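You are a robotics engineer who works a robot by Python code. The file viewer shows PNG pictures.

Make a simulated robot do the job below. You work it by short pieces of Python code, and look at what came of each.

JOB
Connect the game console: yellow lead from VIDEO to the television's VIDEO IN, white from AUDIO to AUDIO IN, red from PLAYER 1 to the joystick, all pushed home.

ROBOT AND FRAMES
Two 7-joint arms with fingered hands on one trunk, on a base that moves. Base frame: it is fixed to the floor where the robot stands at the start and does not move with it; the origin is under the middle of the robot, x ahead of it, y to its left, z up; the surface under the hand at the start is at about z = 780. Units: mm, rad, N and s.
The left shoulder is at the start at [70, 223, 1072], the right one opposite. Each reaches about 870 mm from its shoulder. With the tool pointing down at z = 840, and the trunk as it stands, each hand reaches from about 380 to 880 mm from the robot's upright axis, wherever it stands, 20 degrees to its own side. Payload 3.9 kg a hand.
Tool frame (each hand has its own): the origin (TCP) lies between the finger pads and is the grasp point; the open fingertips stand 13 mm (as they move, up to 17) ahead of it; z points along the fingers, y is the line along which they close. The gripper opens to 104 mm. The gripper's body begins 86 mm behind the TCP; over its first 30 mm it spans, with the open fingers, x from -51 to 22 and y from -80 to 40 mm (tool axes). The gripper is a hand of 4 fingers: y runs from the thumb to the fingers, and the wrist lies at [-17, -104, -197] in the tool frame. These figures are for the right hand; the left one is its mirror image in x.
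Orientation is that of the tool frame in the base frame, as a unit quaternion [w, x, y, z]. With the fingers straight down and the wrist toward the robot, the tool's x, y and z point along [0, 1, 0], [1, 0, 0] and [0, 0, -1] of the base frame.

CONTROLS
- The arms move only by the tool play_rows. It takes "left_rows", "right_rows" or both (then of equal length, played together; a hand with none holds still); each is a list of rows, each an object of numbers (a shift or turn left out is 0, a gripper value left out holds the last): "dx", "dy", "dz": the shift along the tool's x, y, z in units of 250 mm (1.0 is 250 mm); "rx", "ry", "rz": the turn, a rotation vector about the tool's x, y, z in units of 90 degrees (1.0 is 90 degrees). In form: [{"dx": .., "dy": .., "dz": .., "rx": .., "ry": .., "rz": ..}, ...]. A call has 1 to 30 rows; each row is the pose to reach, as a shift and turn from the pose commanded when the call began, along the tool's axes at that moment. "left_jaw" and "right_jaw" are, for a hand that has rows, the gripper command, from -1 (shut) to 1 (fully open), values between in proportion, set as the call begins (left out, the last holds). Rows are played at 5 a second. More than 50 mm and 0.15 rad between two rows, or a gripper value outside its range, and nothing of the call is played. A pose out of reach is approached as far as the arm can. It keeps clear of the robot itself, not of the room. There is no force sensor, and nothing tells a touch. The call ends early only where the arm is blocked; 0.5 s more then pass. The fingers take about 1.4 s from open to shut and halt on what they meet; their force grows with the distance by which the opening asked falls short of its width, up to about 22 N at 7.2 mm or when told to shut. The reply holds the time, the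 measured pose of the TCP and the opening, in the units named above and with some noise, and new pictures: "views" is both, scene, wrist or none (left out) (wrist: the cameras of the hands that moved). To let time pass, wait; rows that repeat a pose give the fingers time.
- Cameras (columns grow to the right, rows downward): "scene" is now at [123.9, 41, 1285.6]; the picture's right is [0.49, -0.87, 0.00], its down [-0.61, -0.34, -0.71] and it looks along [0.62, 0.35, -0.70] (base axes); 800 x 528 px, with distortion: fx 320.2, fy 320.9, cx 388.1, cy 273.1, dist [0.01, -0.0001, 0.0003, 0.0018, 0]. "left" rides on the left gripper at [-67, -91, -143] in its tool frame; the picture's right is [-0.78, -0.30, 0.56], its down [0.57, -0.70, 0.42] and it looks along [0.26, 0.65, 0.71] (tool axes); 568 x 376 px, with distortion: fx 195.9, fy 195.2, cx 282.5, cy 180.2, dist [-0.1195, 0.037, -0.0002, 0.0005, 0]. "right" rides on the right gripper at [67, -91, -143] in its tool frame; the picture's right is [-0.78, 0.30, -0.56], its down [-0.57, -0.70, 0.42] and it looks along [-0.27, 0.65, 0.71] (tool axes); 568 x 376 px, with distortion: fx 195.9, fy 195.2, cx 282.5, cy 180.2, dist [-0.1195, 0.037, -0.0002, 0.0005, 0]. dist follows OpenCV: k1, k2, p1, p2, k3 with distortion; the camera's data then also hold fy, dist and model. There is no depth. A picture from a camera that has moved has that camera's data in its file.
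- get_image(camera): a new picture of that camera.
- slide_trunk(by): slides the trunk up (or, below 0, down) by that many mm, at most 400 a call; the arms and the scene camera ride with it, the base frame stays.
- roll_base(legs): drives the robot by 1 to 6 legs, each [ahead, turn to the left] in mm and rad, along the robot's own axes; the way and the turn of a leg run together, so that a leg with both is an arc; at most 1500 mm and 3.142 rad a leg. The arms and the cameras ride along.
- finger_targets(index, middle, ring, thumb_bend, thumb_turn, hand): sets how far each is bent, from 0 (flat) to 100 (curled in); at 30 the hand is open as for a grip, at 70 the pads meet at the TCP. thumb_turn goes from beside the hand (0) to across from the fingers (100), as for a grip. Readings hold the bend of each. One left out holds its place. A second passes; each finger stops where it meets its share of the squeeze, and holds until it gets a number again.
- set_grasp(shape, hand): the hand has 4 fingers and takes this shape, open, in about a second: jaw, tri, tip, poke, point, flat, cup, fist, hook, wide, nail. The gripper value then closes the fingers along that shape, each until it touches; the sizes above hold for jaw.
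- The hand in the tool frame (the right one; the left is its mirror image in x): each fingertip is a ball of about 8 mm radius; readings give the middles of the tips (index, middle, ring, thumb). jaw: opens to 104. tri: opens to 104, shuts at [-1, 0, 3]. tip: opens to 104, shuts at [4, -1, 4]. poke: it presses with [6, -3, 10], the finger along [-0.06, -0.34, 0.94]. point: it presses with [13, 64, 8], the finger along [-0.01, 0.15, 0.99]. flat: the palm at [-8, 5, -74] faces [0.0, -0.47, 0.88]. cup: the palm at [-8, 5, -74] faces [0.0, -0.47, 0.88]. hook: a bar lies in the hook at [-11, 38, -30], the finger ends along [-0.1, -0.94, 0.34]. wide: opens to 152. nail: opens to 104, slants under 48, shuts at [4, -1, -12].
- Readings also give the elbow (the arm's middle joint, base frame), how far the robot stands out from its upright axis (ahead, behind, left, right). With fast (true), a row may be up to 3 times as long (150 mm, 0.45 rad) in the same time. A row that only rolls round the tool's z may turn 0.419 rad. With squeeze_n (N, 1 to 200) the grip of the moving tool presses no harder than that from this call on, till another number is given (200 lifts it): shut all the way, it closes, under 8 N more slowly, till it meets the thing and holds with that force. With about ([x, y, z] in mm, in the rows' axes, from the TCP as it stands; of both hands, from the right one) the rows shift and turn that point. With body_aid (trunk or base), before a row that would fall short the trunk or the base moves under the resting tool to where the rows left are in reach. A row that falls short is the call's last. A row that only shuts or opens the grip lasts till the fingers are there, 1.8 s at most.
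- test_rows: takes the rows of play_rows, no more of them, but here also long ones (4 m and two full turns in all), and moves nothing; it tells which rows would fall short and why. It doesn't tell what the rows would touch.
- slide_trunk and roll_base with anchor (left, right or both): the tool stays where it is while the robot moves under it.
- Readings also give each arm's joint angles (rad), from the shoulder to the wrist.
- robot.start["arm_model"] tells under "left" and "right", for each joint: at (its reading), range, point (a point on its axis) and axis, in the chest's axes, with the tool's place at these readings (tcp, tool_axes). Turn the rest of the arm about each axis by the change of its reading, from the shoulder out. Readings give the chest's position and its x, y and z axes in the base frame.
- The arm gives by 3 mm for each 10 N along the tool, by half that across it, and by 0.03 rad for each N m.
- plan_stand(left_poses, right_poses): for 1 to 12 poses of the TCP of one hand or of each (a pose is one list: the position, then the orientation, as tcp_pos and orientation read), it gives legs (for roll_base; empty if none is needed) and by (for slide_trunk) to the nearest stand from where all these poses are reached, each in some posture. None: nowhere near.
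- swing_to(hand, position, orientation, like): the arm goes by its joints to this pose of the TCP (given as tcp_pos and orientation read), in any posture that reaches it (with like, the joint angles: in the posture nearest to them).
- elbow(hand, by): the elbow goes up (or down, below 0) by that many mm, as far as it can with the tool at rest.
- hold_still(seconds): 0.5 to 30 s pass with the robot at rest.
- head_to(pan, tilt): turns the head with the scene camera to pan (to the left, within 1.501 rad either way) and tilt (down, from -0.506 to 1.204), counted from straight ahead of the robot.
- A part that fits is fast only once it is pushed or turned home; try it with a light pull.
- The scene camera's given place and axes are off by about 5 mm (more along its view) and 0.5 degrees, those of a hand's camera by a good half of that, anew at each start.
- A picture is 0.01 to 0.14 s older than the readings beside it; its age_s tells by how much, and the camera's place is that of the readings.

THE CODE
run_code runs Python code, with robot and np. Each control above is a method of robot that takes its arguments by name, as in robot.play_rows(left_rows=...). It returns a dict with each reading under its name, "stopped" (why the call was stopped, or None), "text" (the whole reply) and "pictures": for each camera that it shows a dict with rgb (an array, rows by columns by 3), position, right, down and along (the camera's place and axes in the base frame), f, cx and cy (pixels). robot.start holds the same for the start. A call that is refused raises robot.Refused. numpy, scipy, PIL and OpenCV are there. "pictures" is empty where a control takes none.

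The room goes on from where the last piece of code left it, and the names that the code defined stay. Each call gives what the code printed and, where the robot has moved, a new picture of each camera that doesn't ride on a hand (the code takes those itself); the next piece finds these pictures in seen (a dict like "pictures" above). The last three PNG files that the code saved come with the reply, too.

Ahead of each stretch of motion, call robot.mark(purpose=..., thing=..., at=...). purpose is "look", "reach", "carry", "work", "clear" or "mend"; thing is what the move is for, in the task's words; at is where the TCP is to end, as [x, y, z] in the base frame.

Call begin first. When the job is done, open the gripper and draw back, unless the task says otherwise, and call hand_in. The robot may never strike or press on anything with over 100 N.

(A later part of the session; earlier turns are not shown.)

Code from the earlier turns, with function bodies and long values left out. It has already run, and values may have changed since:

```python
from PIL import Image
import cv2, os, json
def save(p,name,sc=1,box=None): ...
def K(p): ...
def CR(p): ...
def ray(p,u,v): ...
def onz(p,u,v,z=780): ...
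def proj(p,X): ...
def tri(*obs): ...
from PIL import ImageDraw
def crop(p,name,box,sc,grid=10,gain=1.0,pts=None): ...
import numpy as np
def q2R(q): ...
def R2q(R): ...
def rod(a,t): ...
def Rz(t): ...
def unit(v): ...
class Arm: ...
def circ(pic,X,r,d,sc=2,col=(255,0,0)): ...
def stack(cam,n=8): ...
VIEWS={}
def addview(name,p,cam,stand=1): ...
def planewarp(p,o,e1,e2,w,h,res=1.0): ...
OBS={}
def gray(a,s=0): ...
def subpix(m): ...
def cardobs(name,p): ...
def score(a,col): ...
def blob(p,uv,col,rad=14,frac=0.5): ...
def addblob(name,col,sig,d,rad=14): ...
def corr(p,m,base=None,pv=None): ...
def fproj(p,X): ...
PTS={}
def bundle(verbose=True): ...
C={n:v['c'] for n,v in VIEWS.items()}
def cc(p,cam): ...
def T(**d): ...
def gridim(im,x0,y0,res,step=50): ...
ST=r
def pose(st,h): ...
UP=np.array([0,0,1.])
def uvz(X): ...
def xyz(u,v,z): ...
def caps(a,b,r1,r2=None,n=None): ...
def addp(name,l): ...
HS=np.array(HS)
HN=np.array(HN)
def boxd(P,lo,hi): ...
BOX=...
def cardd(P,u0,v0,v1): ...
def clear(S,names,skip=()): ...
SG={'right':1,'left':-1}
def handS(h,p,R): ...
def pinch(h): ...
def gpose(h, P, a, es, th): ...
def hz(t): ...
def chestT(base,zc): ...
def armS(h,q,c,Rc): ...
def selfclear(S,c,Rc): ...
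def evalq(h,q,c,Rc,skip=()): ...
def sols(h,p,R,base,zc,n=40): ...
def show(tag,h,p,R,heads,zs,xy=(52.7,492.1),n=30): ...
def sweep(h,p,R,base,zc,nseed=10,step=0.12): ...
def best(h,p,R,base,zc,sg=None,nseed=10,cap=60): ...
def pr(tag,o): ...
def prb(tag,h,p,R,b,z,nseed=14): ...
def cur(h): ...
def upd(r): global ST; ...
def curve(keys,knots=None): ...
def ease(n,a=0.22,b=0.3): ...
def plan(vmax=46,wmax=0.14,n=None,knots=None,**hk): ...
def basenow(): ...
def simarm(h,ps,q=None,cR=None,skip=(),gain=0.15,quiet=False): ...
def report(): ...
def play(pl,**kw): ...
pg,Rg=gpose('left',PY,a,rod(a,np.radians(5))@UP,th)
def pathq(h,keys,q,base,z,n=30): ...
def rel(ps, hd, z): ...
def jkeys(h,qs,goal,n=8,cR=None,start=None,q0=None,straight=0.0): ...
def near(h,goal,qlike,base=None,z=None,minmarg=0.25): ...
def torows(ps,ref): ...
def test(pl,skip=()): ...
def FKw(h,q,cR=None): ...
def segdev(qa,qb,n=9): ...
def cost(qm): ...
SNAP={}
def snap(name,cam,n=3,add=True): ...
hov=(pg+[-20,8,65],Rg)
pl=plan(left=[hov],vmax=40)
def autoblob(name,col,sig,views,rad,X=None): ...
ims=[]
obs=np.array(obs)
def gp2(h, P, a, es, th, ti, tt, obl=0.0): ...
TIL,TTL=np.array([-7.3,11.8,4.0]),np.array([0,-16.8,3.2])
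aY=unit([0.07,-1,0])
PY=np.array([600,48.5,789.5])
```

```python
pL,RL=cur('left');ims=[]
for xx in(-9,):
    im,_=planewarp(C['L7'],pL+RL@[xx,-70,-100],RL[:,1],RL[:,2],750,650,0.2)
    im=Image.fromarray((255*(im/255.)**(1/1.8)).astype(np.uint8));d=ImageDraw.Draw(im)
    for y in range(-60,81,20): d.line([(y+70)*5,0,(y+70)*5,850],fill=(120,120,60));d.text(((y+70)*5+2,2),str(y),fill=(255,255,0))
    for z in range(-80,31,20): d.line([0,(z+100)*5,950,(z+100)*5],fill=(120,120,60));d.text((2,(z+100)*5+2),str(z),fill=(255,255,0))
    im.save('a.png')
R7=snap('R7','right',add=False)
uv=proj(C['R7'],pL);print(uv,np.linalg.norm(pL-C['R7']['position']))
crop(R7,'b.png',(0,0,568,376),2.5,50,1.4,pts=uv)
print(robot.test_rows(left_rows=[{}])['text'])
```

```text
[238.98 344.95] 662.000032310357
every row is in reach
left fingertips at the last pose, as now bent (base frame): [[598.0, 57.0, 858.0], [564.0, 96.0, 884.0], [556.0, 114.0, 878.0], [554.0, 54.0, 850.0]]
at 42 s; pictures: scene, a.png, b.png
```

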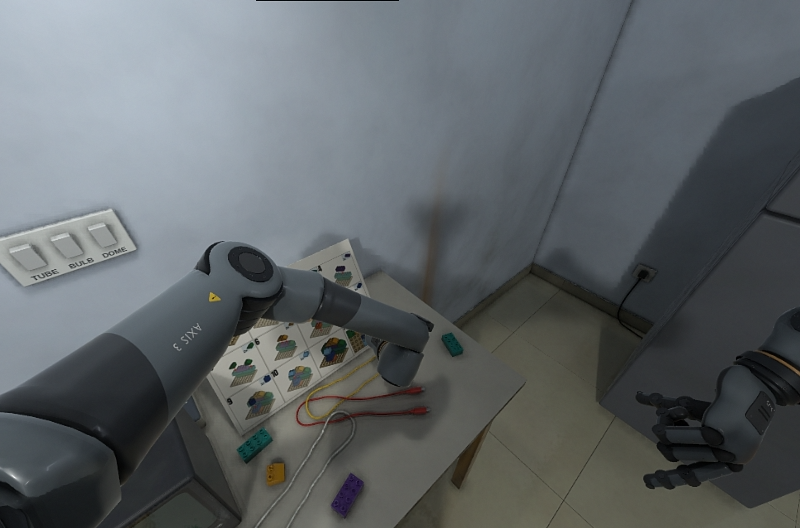

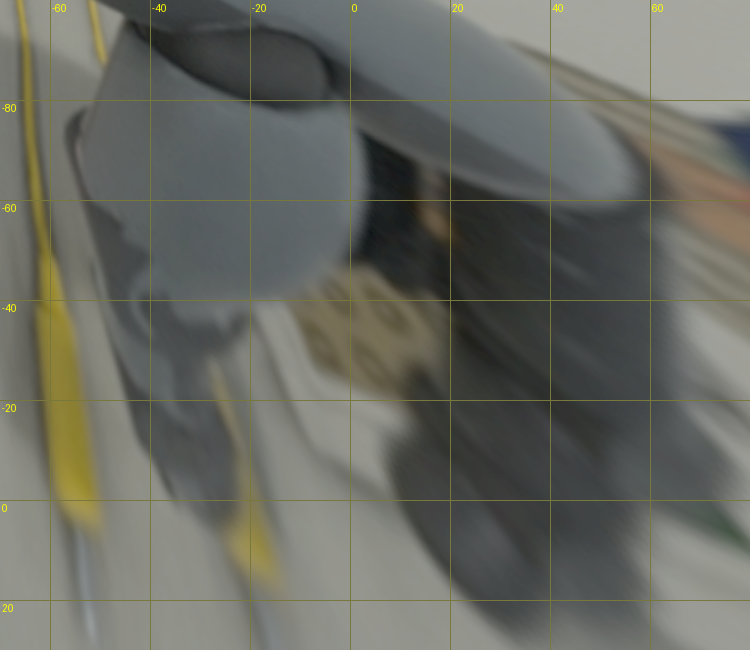

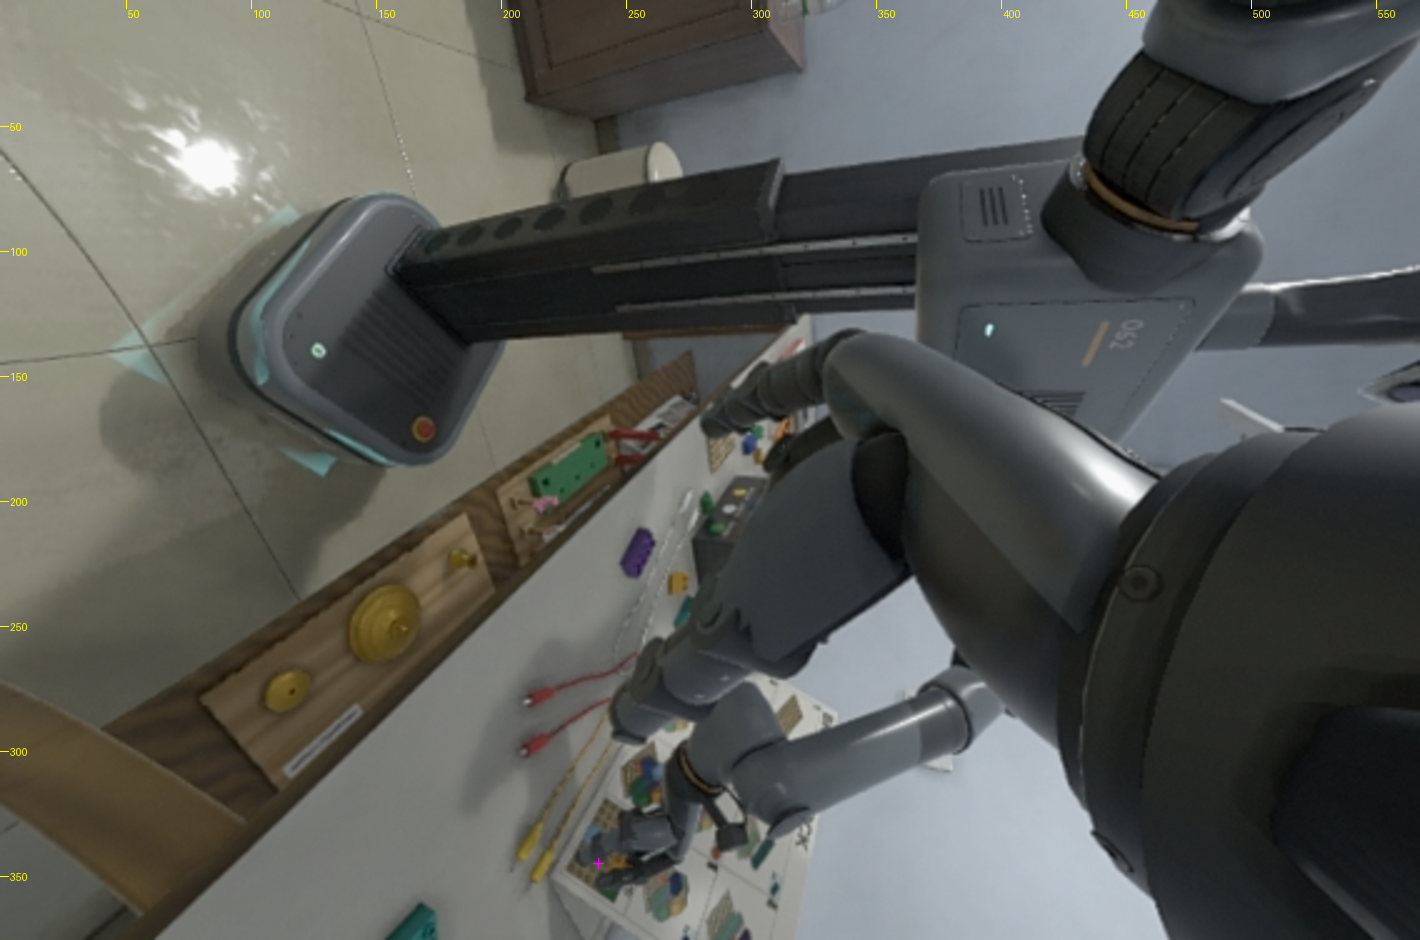

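```python
def selfclear(S,c,Rc):
    Q=(S[:,:3]-c)@Rc
    d=np.minimum(boxd(Q,np.array([-130,-145,-220.]),np.array([135,145,110.])),np.linalg.norm(Q-[40,0,230],axis=1)-120)
    d=np.minimum(d,boxd(Q,np.array([-220,-110,-1500.]),np.array([0,110,0.])))
    return round(float((d-S[:,3]).min()),1)
keep=HN!='index';idx=np.array(caps((11,33,-73),(9,37.5,-26),11,9)+caps((9,37.5,-26),(8,25,-4),9,8))
HS=np.vstack([idx,HS[keep]]);HN=np.r_[['index']*len(idx),HN[keep]]
BOX['table']=((283,-190,600),(872,1600,782))
PY=np.array([598.5,48.5,791.8])
gY=gp2('left',PY,aY,rod(aY,np.radians(6))@UP,np.radians(37),TIL,TTL,np.radians(4));S=handS('left',*gY)
for n in('index','mid','ring','palm'): print(n,clear(S[HN==n],HN[HN==n],('table',)),(S[HN==n][:,2]-S[HN==n][:,3]-782).min().round(1))
print(gY[0]+gY[1]@TIL,gY[0]+gY[1]@TTL)
pre=(gY[0]+[0,0,16],gY[1])
pl=plan(left=[pre],vmax=22)
if test(pl):
    robot.mark(purpose="reach",thing="yellow lead",at=gY[0].round().tolist())
    play(pl,left_jaw=-0.68);report();print(ST['left_bend'],ST['left_fingertips'])
    snap('L8','left',add=False);snap('R8','right',add=False)
    pL,RL=cur('left');tips=[pL+RL@ST['left_fingertips'][i] for i in(0,3)];print(tips)
    crop(SNAP['L8']['p'],'a.png',(220,130,380,300),7,10,1.5,pts=proj(C['L8'],tips+[[599.5,57,788.5],[601.3,28.5,788.5],[602,17,788.5]]))
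    crop(SNAP['R8']['p'],'b.png',(190,300,300,376),10,10,1.5,pts=proj(C['R8'],tips))
```

```text
index (7.7, 'card', 'index') 9.7
mid (10.2, 'card', 'mid') 16.4
ring (16.8, 'card', 'ring') 9.1
palm (41.8, 'card', 'palm') 37.5
[613.04  50.55 793.34] [583.96  46.45 790.26]
left 3 rows hand (15.6, 'card', 'index', 2) arm (125.4, 'table', 'fore', 2) marg (0.3, 5, 0) self 130.8 q [ 1.26  0.4  -1.93  0.95 -2.49  0.96 -0.15] elbow [ 475.  369. 1217.]
['every row is in reach']
left err [-0.19  1.75 -0.01] mrad [ 4.12  1.24 -7.61]
["left joints allow a turn about the tool's z of: [0.698, -1.92]"]
left [598.9  55.9 808.3] w 17.2 q [ 1.23  0.42 -1.88  0.96 -2.53  0.98 -0.18] elbow [482.0, 373.9, 1212.3] arm (127.3, 'table', 'fore') hand (15.5, 'card', 'index')
right [ 105.2  -17.  1055. ] w 98.1 q [ 0.66  1.51 -0.99  1.57 -0.74  1.64  0.09] elbow [-224.6, 40.0, 1296.0] arm (455.7, 'table', 'fore') hand (321.6, 'table', 'thumb')
t 42.7 chest [51.8, 491.1, 1299.9] [53.0, 490.9, -0.885]
[65.0, 93.0, 95.0, 63.0, 100.0] [[-7.8, 15.5, 4.3], [11.4, -3.1, -45.7], [30.0, -7.4, -54.2], [-0.1, -15.5, 1.8]]
[array([616.5 ,  52.9 , 809.26]), array([584.69,  49.51, 807.37])]
at 43 s; pictures: scene, a.png, b.png
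```

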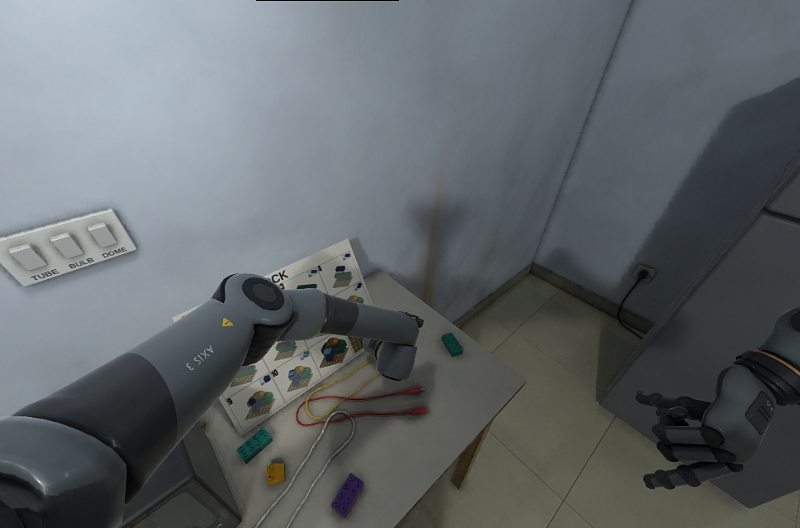

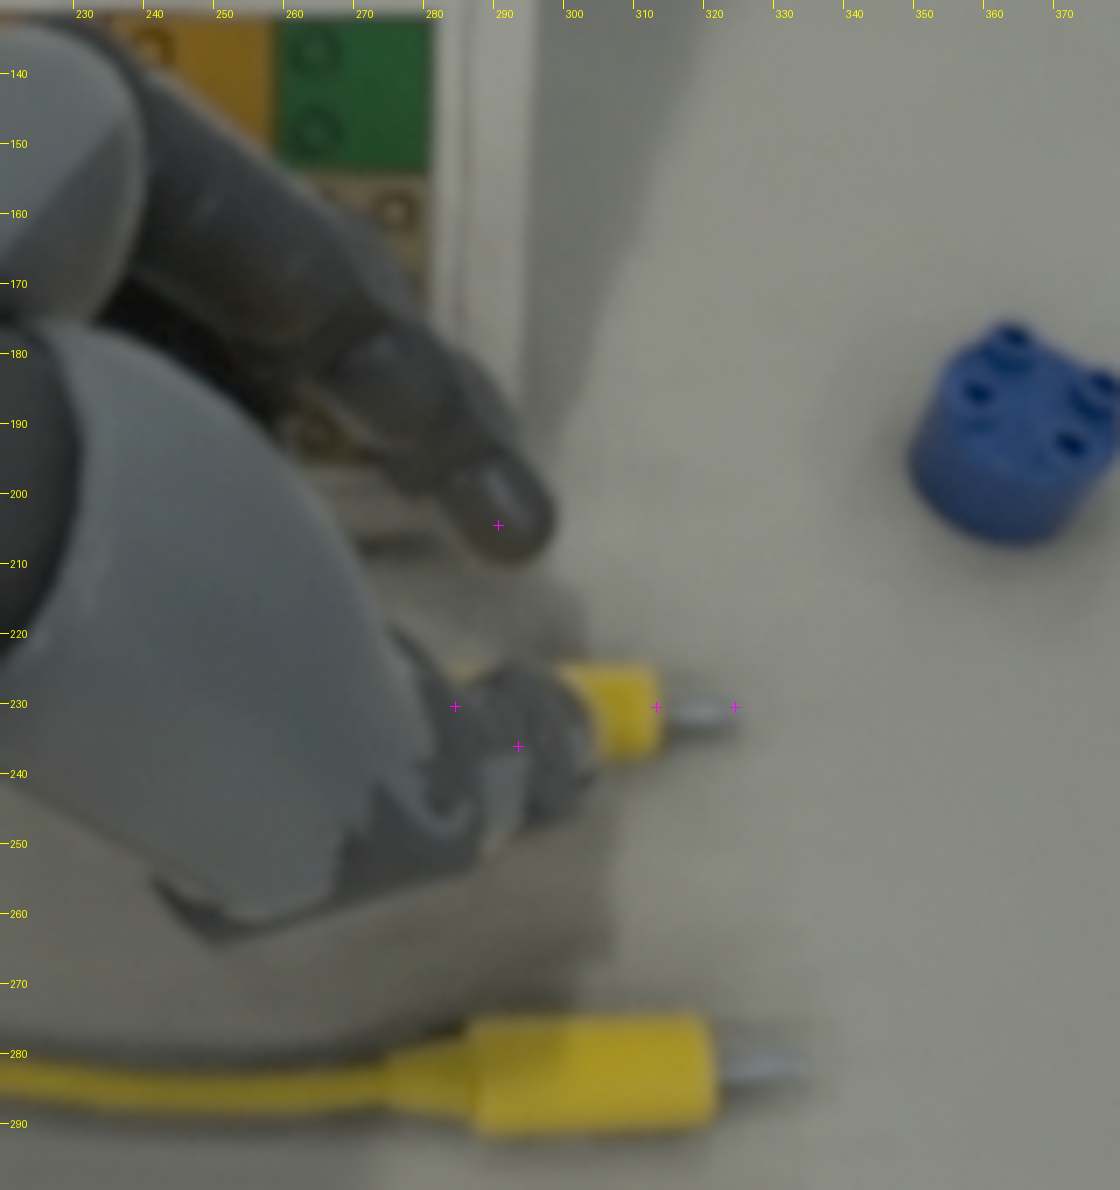

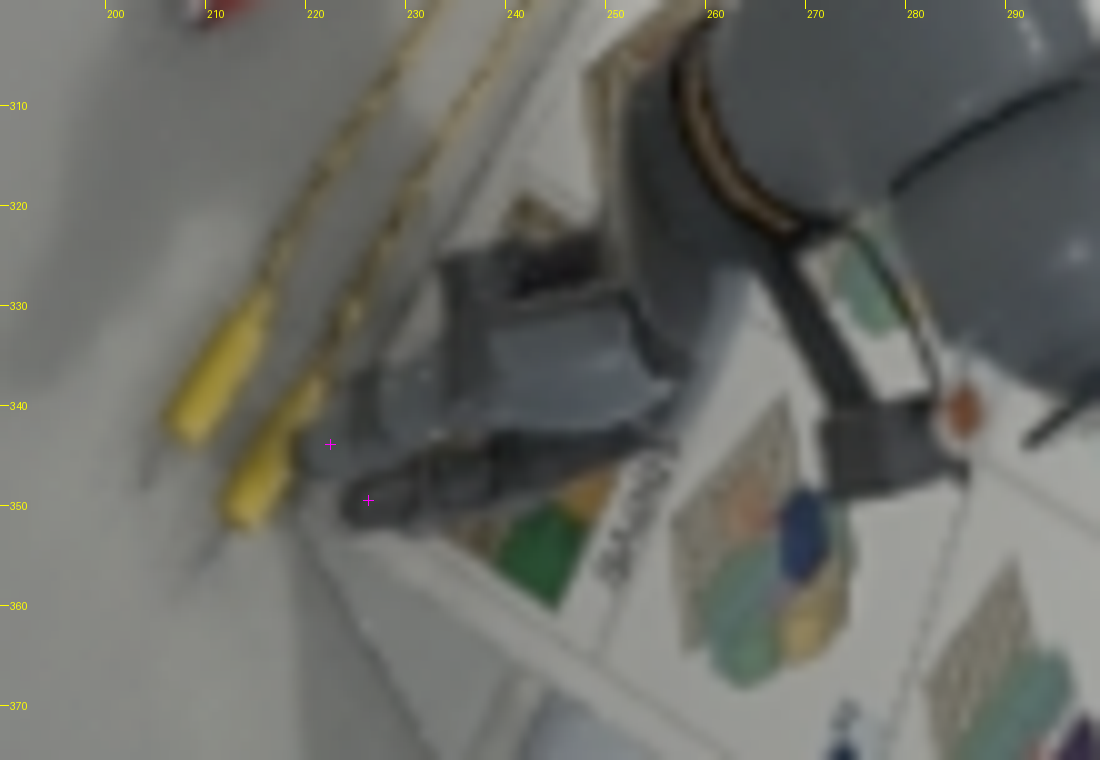

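```python
def tipsw(h):
    p,R=cur(h);f=ST[h+'_fingertips'];return p+R@f[0],p+R@f[3]
ti,tt=tipsw('left');d=np.array([598.7,49,791.6])-(ti+tt)/2;print(d)
pl=plan(left=[(cur('left')[0]+d,gY[1])],vmax=8)
play(pl);print(tipsw('left'),ST['left_width'],ST['left_fingertips'])
snap('L9','left',add=False)
robot.mark(purpose="reach",thing="yellow lead",at=cur('left')[0].round().tolist())
r=upd(robot.play_rows(left_rows=[{}],left_jaw=-1));print(r['stopped'],tipsw('left'),ST['left_width'],ST['left_bend'],ST['left_fingertips'],ST['left_tcp_pos'])
snap('L10','left',add=False);snap('R10','right',add=False)
crop(SNAP['L9']['p'],'a.png',(230,160,350,280),7,10,1.5);crop(SNAP['L10']['p'],'b.png',(230,160,350,280),7,10,1.5,pts=proj(C['L10'],tipsw('left')));crop(SNAP['R10']['p'],'c.png',(190,300,300,376),8,10,1.5)
```

```text
[ -1.9   -2.21 -16.71]
left err [-0.9  -0.39  1.71] mrad [1.75 2.3  1.16]
["left joints allow a turn about the tool's z of: [0.698, -1.571]"]
(array([613.72,  50.46, 794.25]), array([581.95,  46.78, 792.4 ])) 18.1 [[-7.8, 15.5, 4.3], [11.4, -3.1, -45.7], [30.0, -7.4, -54.2], [-0.1, -15.5, 1.8]]
None (array([604.81,  47.93, 798.58]), array([595.21,  53.25, 797.38])) 3.6 [71.0, 97.0, 99.0, 70.0, 100.0] [[-6.1, 5.1, 2.9], [11.7, -2.4, -52.5], [29.7, -6.7, -60.1], [1.3, -2.0, -1.2]] [597.7, 52.3, 797.2]
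at 45 s; pictures: scene, a.png, b.png, c.png
```

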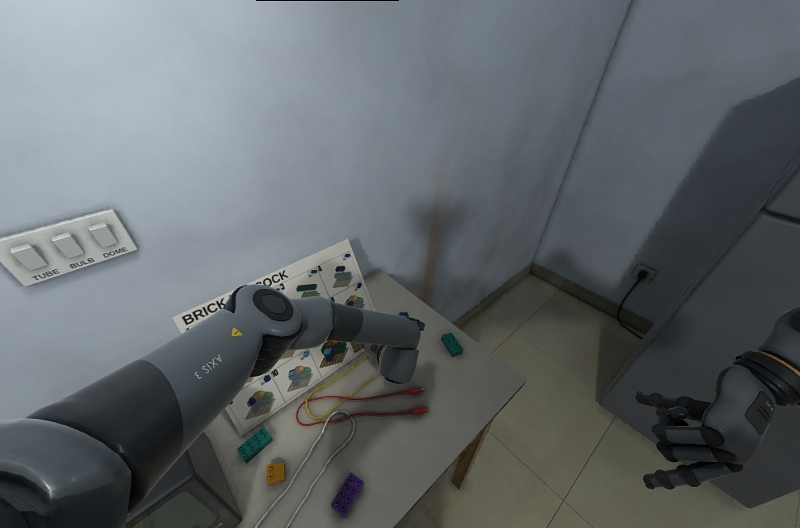

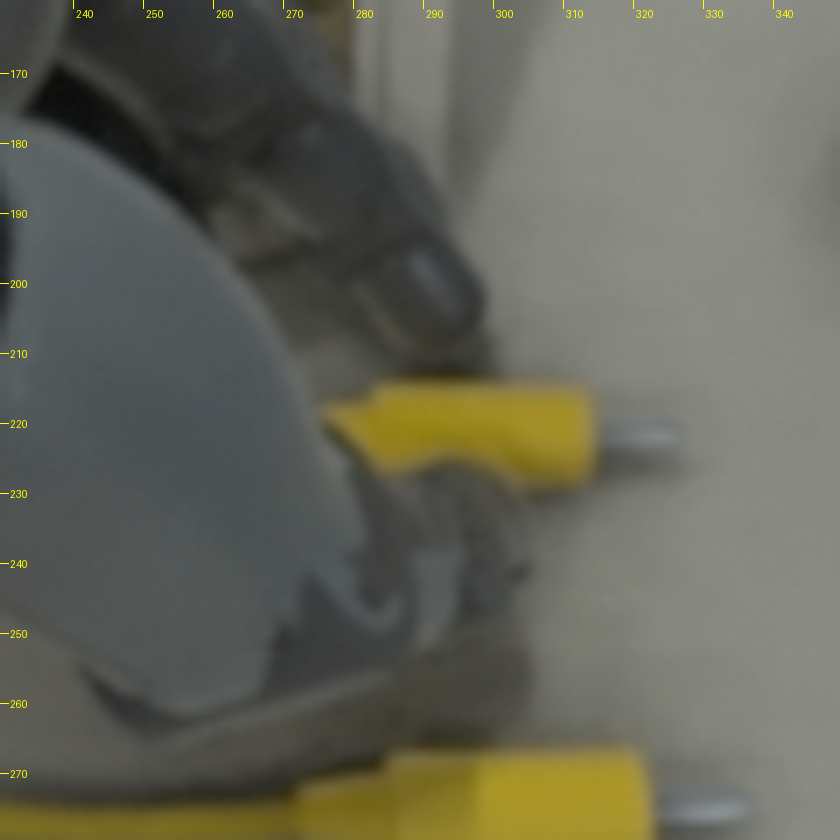

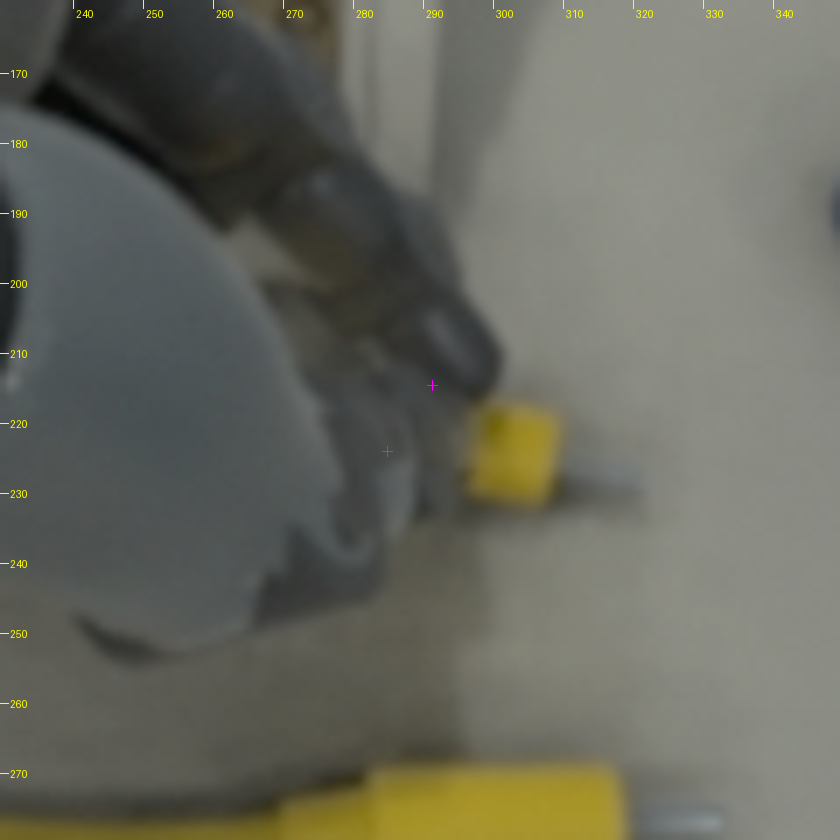

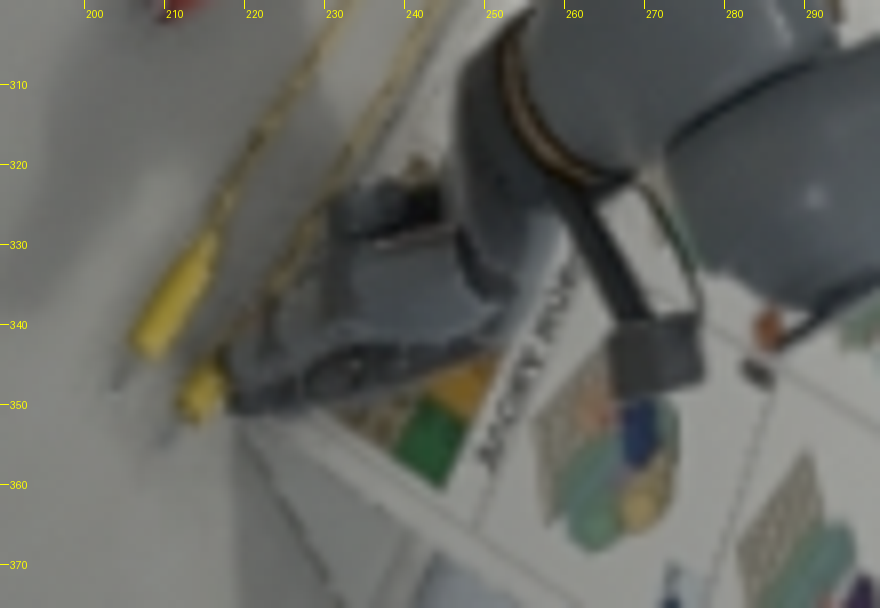

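```python
robot.mark(purpose="mend",thing="yellow lead",at=gY[0].round().tolist())
r=upd(robot.play_rows(left_rows=[{}],left_jaw=-0.62));print(r['stopped'],tipsw('left'),ST['left_width'],ST['left_bend'],ST['left_fingertips'],ST['left_tcp_pos'])
snap('L11','left',add=False);snap('R11','right',add=False)
crop(SNAP['L11']['p'],'a.png',(230,160,350,280),8,10,1.5,pts=proj(C['L11'],tipsw('left')))
ims=[]
for v in('L7','L8','L9','L11'):
    im,_=planewarp(C[v],np.array([640,90,788.]),np.array([0,-1.,0]),np.array([-1.,0,0]),450,550,0.2);im=gridim((255*(im/255.)**(1/1.3)).astype(np.uint8),640,90,0.2,10);ims.append(np.array(im))
Image.fromarray(np.hstack(ims)).save('b.png')
for v in('L7','L8','L9','L10','L11'): print(v,C[v]['position'],SNAP[v]['st']['left_tcp_pos'])
```

```text
None (array([618.  ,  52.52, 793.78]), array([583.09,  46.41, 792.74])) 22.6 [63.0, 93.0, 95.0, 61.0, 100.0] [[-7.8, 16.9, 4.1], [11.4, -2.5, -45.9], [29.9, -7.4, -54.5], [-1.4, -17.9, 1.7]] [599.1, 54.7, 792.7]
L7 [470.87  71.95 998.49] [577.7, 60.7, 855.3]
L8 [508.53  61.98 964.19] [598.9, 55.9, 808.3]
L9 [506.41  59.79 947.19] [596.1, 53.3, 793.3]
L10 [507.22  57.69 952.29] [597.7, 52.3, 797.2]
L11 [506.61  58.09 947.18] [599.1, 54.7, 792.7]
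at 46 s; pictures: scene, a.png, b.png
```

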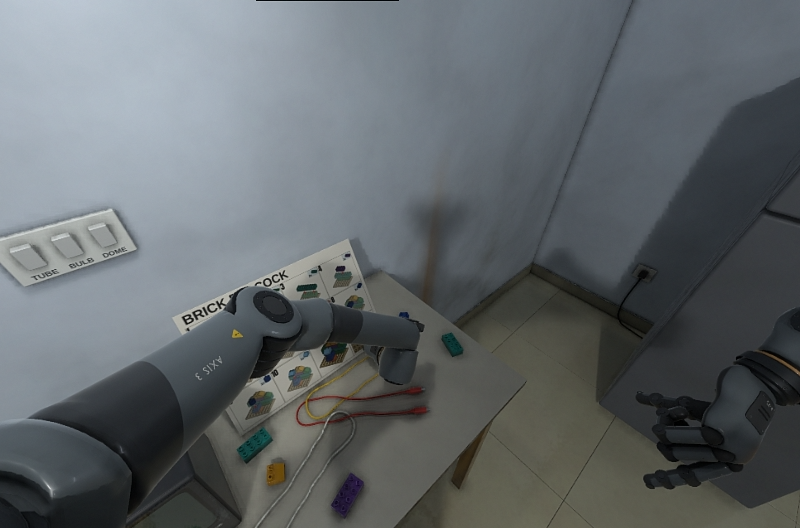

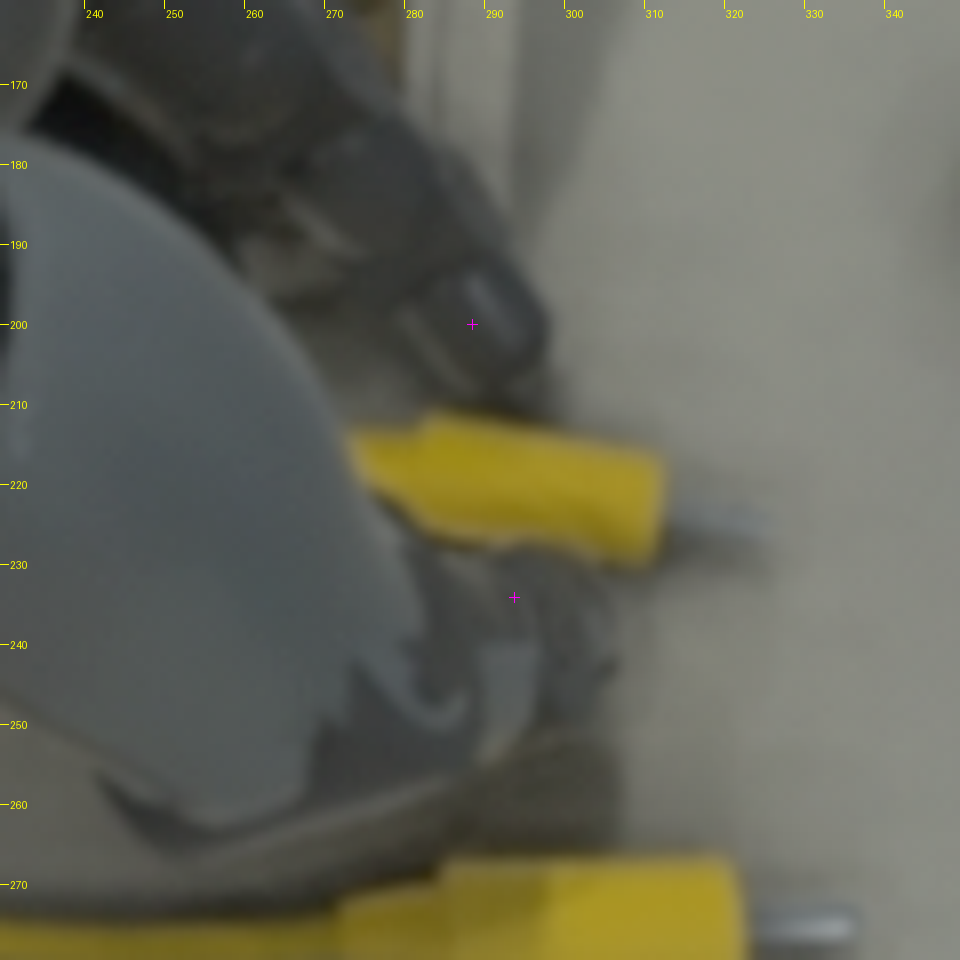

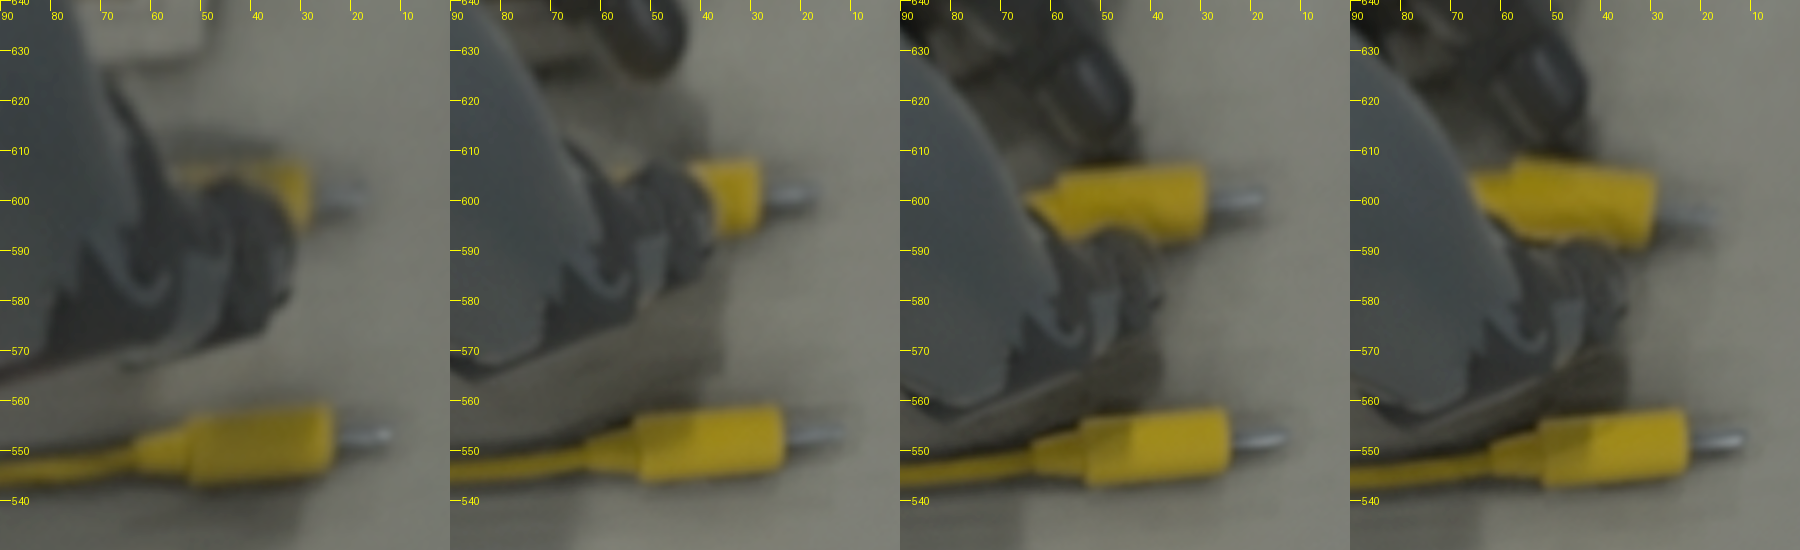

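```python
def rel_rows(h,ds,R=None):
    R=cur(h)[1] if R is None else R
    return [dict(zip(('dx','dy','dz'),(R.T@np.array(d,float)/250).tolist())) for d in ds]
robot.mark(purpose="mend",thing="yellow lead",at=(gY[0]+[0,0,-5]).round().tolist())
r=upd(robot.play_rows(left_rows=rel_rows('left',[[0,0,-2.5],[0,0,-5]])));print(r['stopped'],tipsw('left'),ST['left_width'],ST['left_bend'],ST['left_fingertips'],ST['left_tcp_pos'],ST['left_joint angles'])
snap('L12','left',add=False);print(C['L12']['position'],C['L11']['position'])
crop(SNAP['L12']['p'],'a.png',(230,160,350,290),7,10,1.5,pts=proj(C['L12'],tipsw('left')))
def flow(v1,v2,boxes):
    out=[]
    for x0,y0,x1,y1 in boxes:
        T_=gray(SNAP[v1]['p']['rgb'])[y0:y1,x0:x1];s=12;g=gray(SNAP[v2]['p']['rgb'])[y0-s:y1+s,x0-s:x1+s];r=subpix(cv2.matchTemplate(g,T_,cv2.TM_CCOEFF_NORMED));out.append(None if r is None else np.round([r[0]-s,r[1]-s,r[2]],2))
    return out
print(flow('L11','L12',[(345,165,385,210),(305,262,345,290),(245,95,290,130)]))
for X in([652,-34,793],[552,24,788],[665,75,845]):
    q=dict(C['L11']);q['position']=q['position']+[0,0,-5];print(proj(C['L11'],X),proj(q,X)-proj(C['L11'],X))
```

```text
None (array([615.4 ,  51.82, 793.49]), array([580.28,  46.13, 790.98])) 19.8 [63.0, 93.0, 95.0, 63.0, 100.0] [[-7.8, 16.9, 4.1], [11.4, -2.5, -45.9], [29.9, -7.4, -54.5], [-0.1, -17.9, 2.6]] [596.5, 54.0, 792.4] [1.19, 0.363, -1.869, 0.86, -2.545, 0.942, -0.178]
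[507.11  59.69 947.68] [506.61  58.09 947.18]
[array([-0.02, -0.09,  1.  ]), array([ 0.34, -0.81,  0.99]), array([ 1.  , -0.39,  0.99])]
[368.05 181.11] [ 1.67 -3.04]
[320.57 274.66] [ 1.3  -1.82]
[270.36 125.46] [ 0.01 -4.65]
at 47 s; pictures: scene, a.png
```

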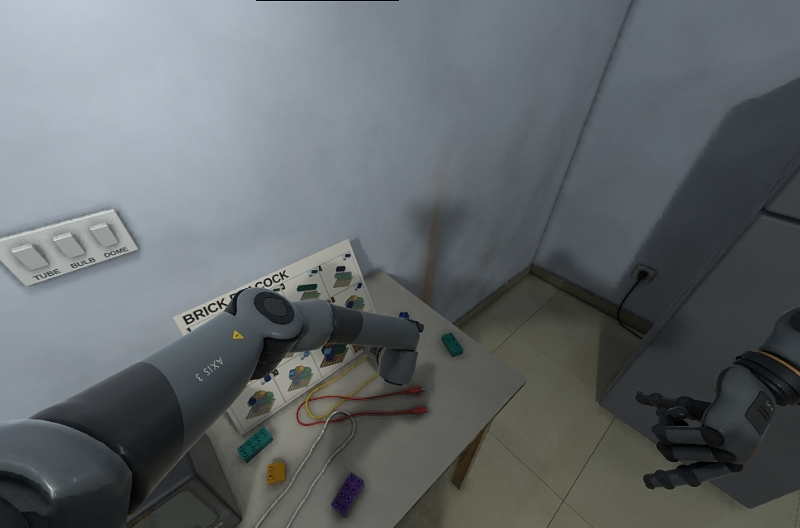

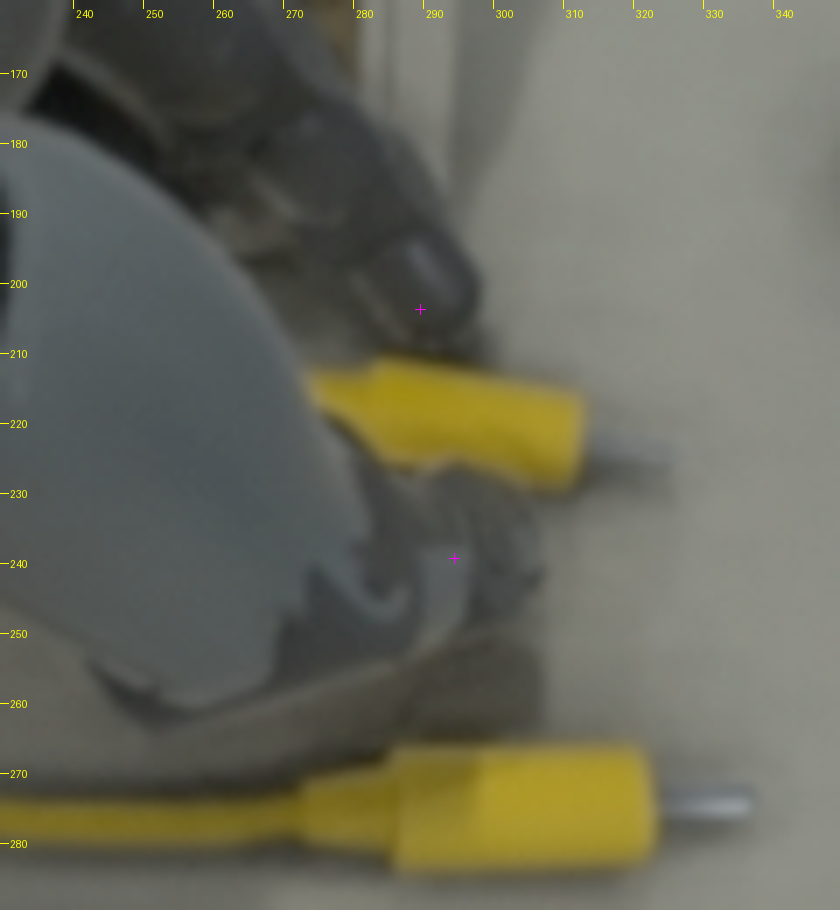

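```python
r=upd(robot.play_rows(left_rows=[{}],left_jaw=-1,squeeze_n=5));print(r['stopped'],tipsw('left'),ST['left_width'],ST['left_bend'],ST['left_fingertips'],ST['left_tcp_pos'],ST['time'])
snap('L13','left',add=False);snap('R13','right',add=False)
crop(SNAP['L13']['p'],'a.png',(230,160,350,290),7,10,1.5,pts=proj(C['L13'],tipsw('left')));crop(SNAP['R13']['p'],'c.png',(190,300,300,376),8,10,1.5)
```

```text
None (array([606.94,  48.68, 790.53]), array([584.5 ,  45.75, 789.13])) 7.8 [69.0, 95.0, 97.0, 67.0, 100.0] [[-7.1, 9.1, 4.4], [11.0, -2.8, -49.4], [30.5, -7.2, -57.8], [-1.8, -12.9, 3.0]] [595.5, 53.3, 789.9] 48.4
at 48 s; pictures: scene, a.png, c.png
```

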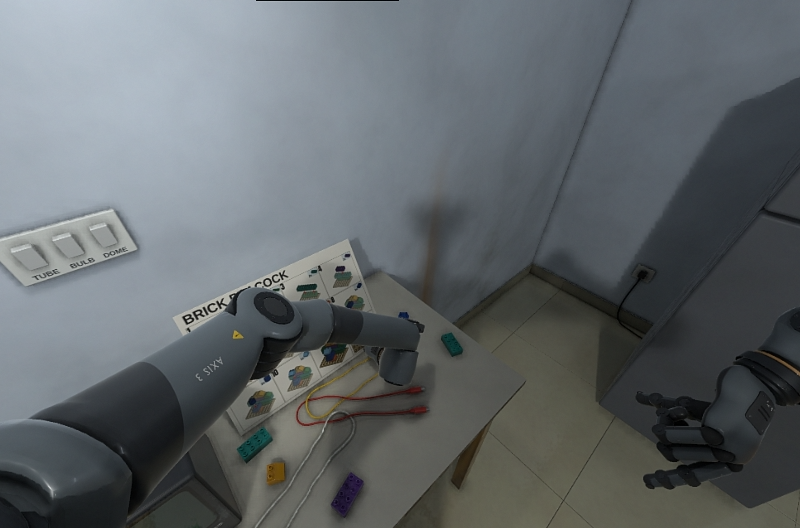

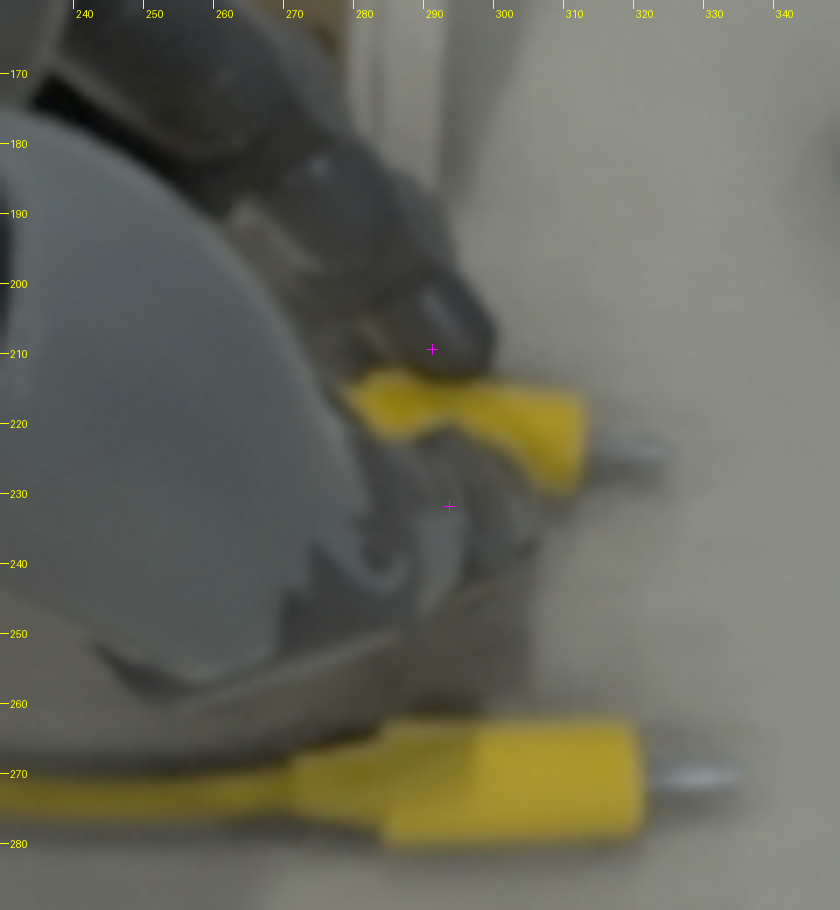

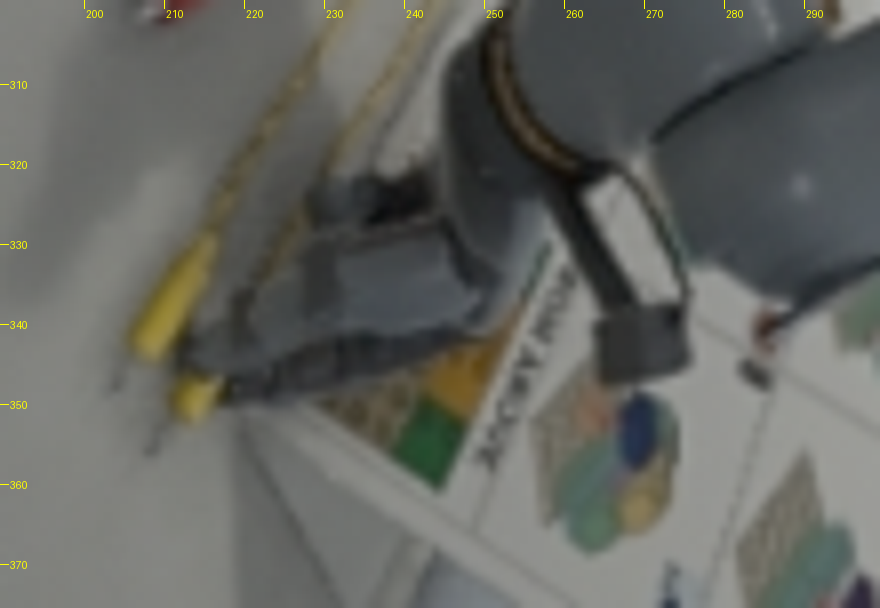

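```python
robot.mark(purpose="carry",thing="yellow lead",at=(cur('left')[0]+[-8,6,45]).round().tolist())
r=upd(robot.play_rows(left_rows=rel_rows('left',[[0,0,6],[0,0,13],[-1,1,21],[-3,2,30],[-6,4,39],[-8,6,46]])));print(r['stopped'],tipsw('left'),ST['left_width'],ST['left_bend'],ST['left_fingertips'],ST['left_tcp_pos'],ST['time'])
snap('L14','left',add=False);snap('R14','right',add=False)
crop(SNAP['L14']['p'],'a.png',(230,160,350,290),7,10,1.5,pts=proj(C['L14'],tipsw('left')));crop(SNAP['R14']['p'],'c.png',(190,300,300,376),8,10,1.5)
```

```text
None (array([594.2 ,  51.55, 832.95]), array([583.24,  54.77, 828.35])) 0.1 [71.0, 95.0, 97.0, 70.0, 100.0] [[-6.7, 3.5, 3.9], [11.0, -2.8, -49.4], [30.5, -7.2, -57.8], [1.7, -5.5, 3.5]] [588.2, 57.5, 832.0] 50.1
at 50 s; pictures: scene, a.png, c.png
```

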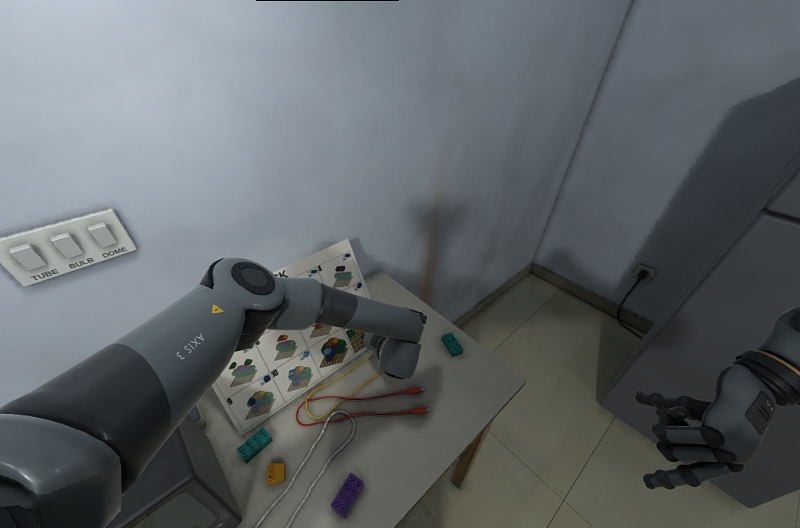

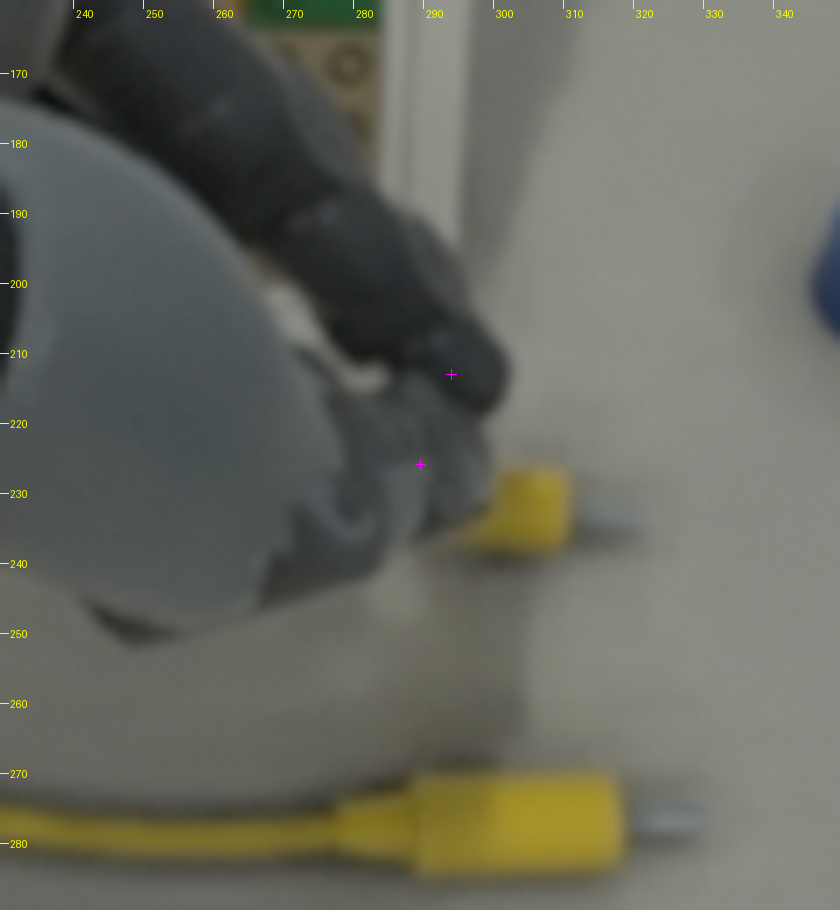

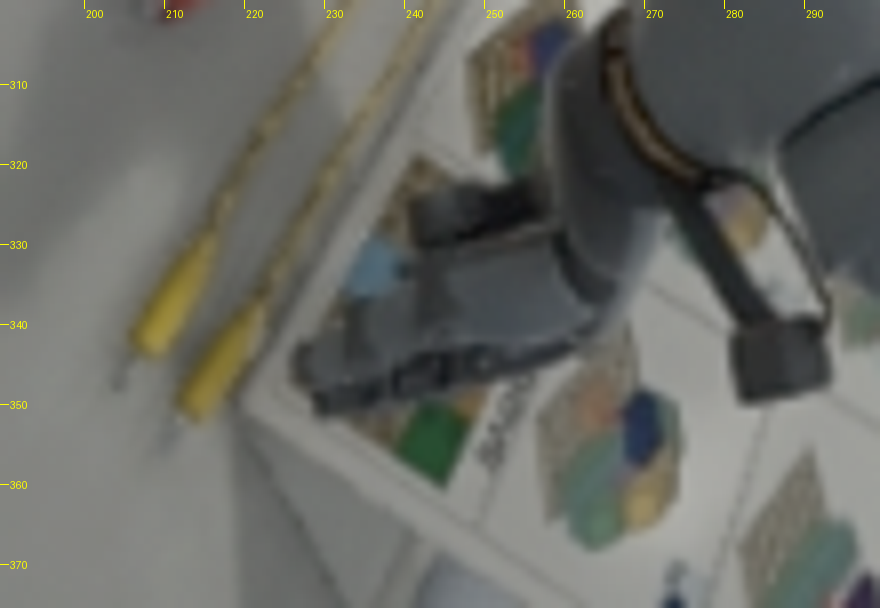

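```python
im,_=planewarp(C['L14'],np.array([640,90,787.5]),np.array([0,-1.,0]),np.array([-1.,0,0]),450,550,0.2);gridim(im,640,90,0.2,10).save('c.png')
def toolR(h,a,th,es=UP):
    return gpose(h,np.zeros(3),a,es,th)[1]
Rn=toolR('left',unit([0.0,-1,0]),np.radians(0))
pl=plan(left=[(np.array([572,45,850.]),Rn)])
if test(pl):
    robot.mark(purpose="mend",thing="yellow lead",at=[572,45,850])
    play(pl)
    r=upd(robot.set_grasp(shape='nail',hand='left'));print(ST['left_width'],ST['left_bend'],ST['left_fingertips'])
    r=upd(robot.play_rows(left_rows=[{}],left_jaw=-0.58));print(ST['left_width'],ST['left_bend'],ST['left_fingertips']);report()
    snap('L15','left',add=False);snap('R15','right',add=False);snap('S15','scene',add=False)
    crop(SNAP['L15']['p'],'a.png',(200,110,380,330),5,10,1.6,pts=proj(C['L15'],tipsw('left')));crop(SNAP['R15']['p'],'b.png',(190,280,310,376),8,10,1.5)
```

```text
left 7 rows hand (38.4, 'card', 'index', 0) arm (156.8, 'table', 'fore', 0) marg (0.41, 5, 0) self 126.8 q [ 1.35  0.34 -1.81  0.72 -2.    1.12 -1.31] elbow [ 460.  344. 1241.]
['every row is in reach']
left err [-1.4 -0.5  0.4] mrad [-1.41  1.41  0.  ]
["left joints allow a turn about the tool's z of: [1.047, -0.349]"]
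94.4 [33.0, 93.0, 95.0, 36.0, 98.0] [[-11.9, 54.3, 4.4], [10.8, -3.1, -45.7], [29.9, -7.7, -54.2], [-1.8, -55.4, 3.3]]
23.8 [72.0, 93.0, 95.0, 50.0, 100.0] [[-8.7, 17.7, -11.9], [10.8, -3.1, -45.7], [30.3, -7.3, -54.3], [-0.5, -21.2, -13.5]]
left [571.   44.5 850.5] w 23.8 q [ 1.34  0.34 -1.79  0.72 -2.02  1.12 -1.31] elbow [461.6, 346.1, 1239.7] arm (214.4, 'TV', 'upper') hand (60.6, 'card', 'index')
right [ 106.2  -15.4 1055.3] w 98.1 q [ 0.66  1.51 -0.99  1.57 -0.74  1.64  0.09] elbow [-223.7, 41.8, 1295.4] arm (452.7, 'table', 'fore') hand (321.2, 'table', 'thumb')
t 55.2 chest [52.9, 490.7, 1297.7] [53.0, 491.0, -0.885]
at 55 s; pictures: scene, c.png, a.png, b.png
```

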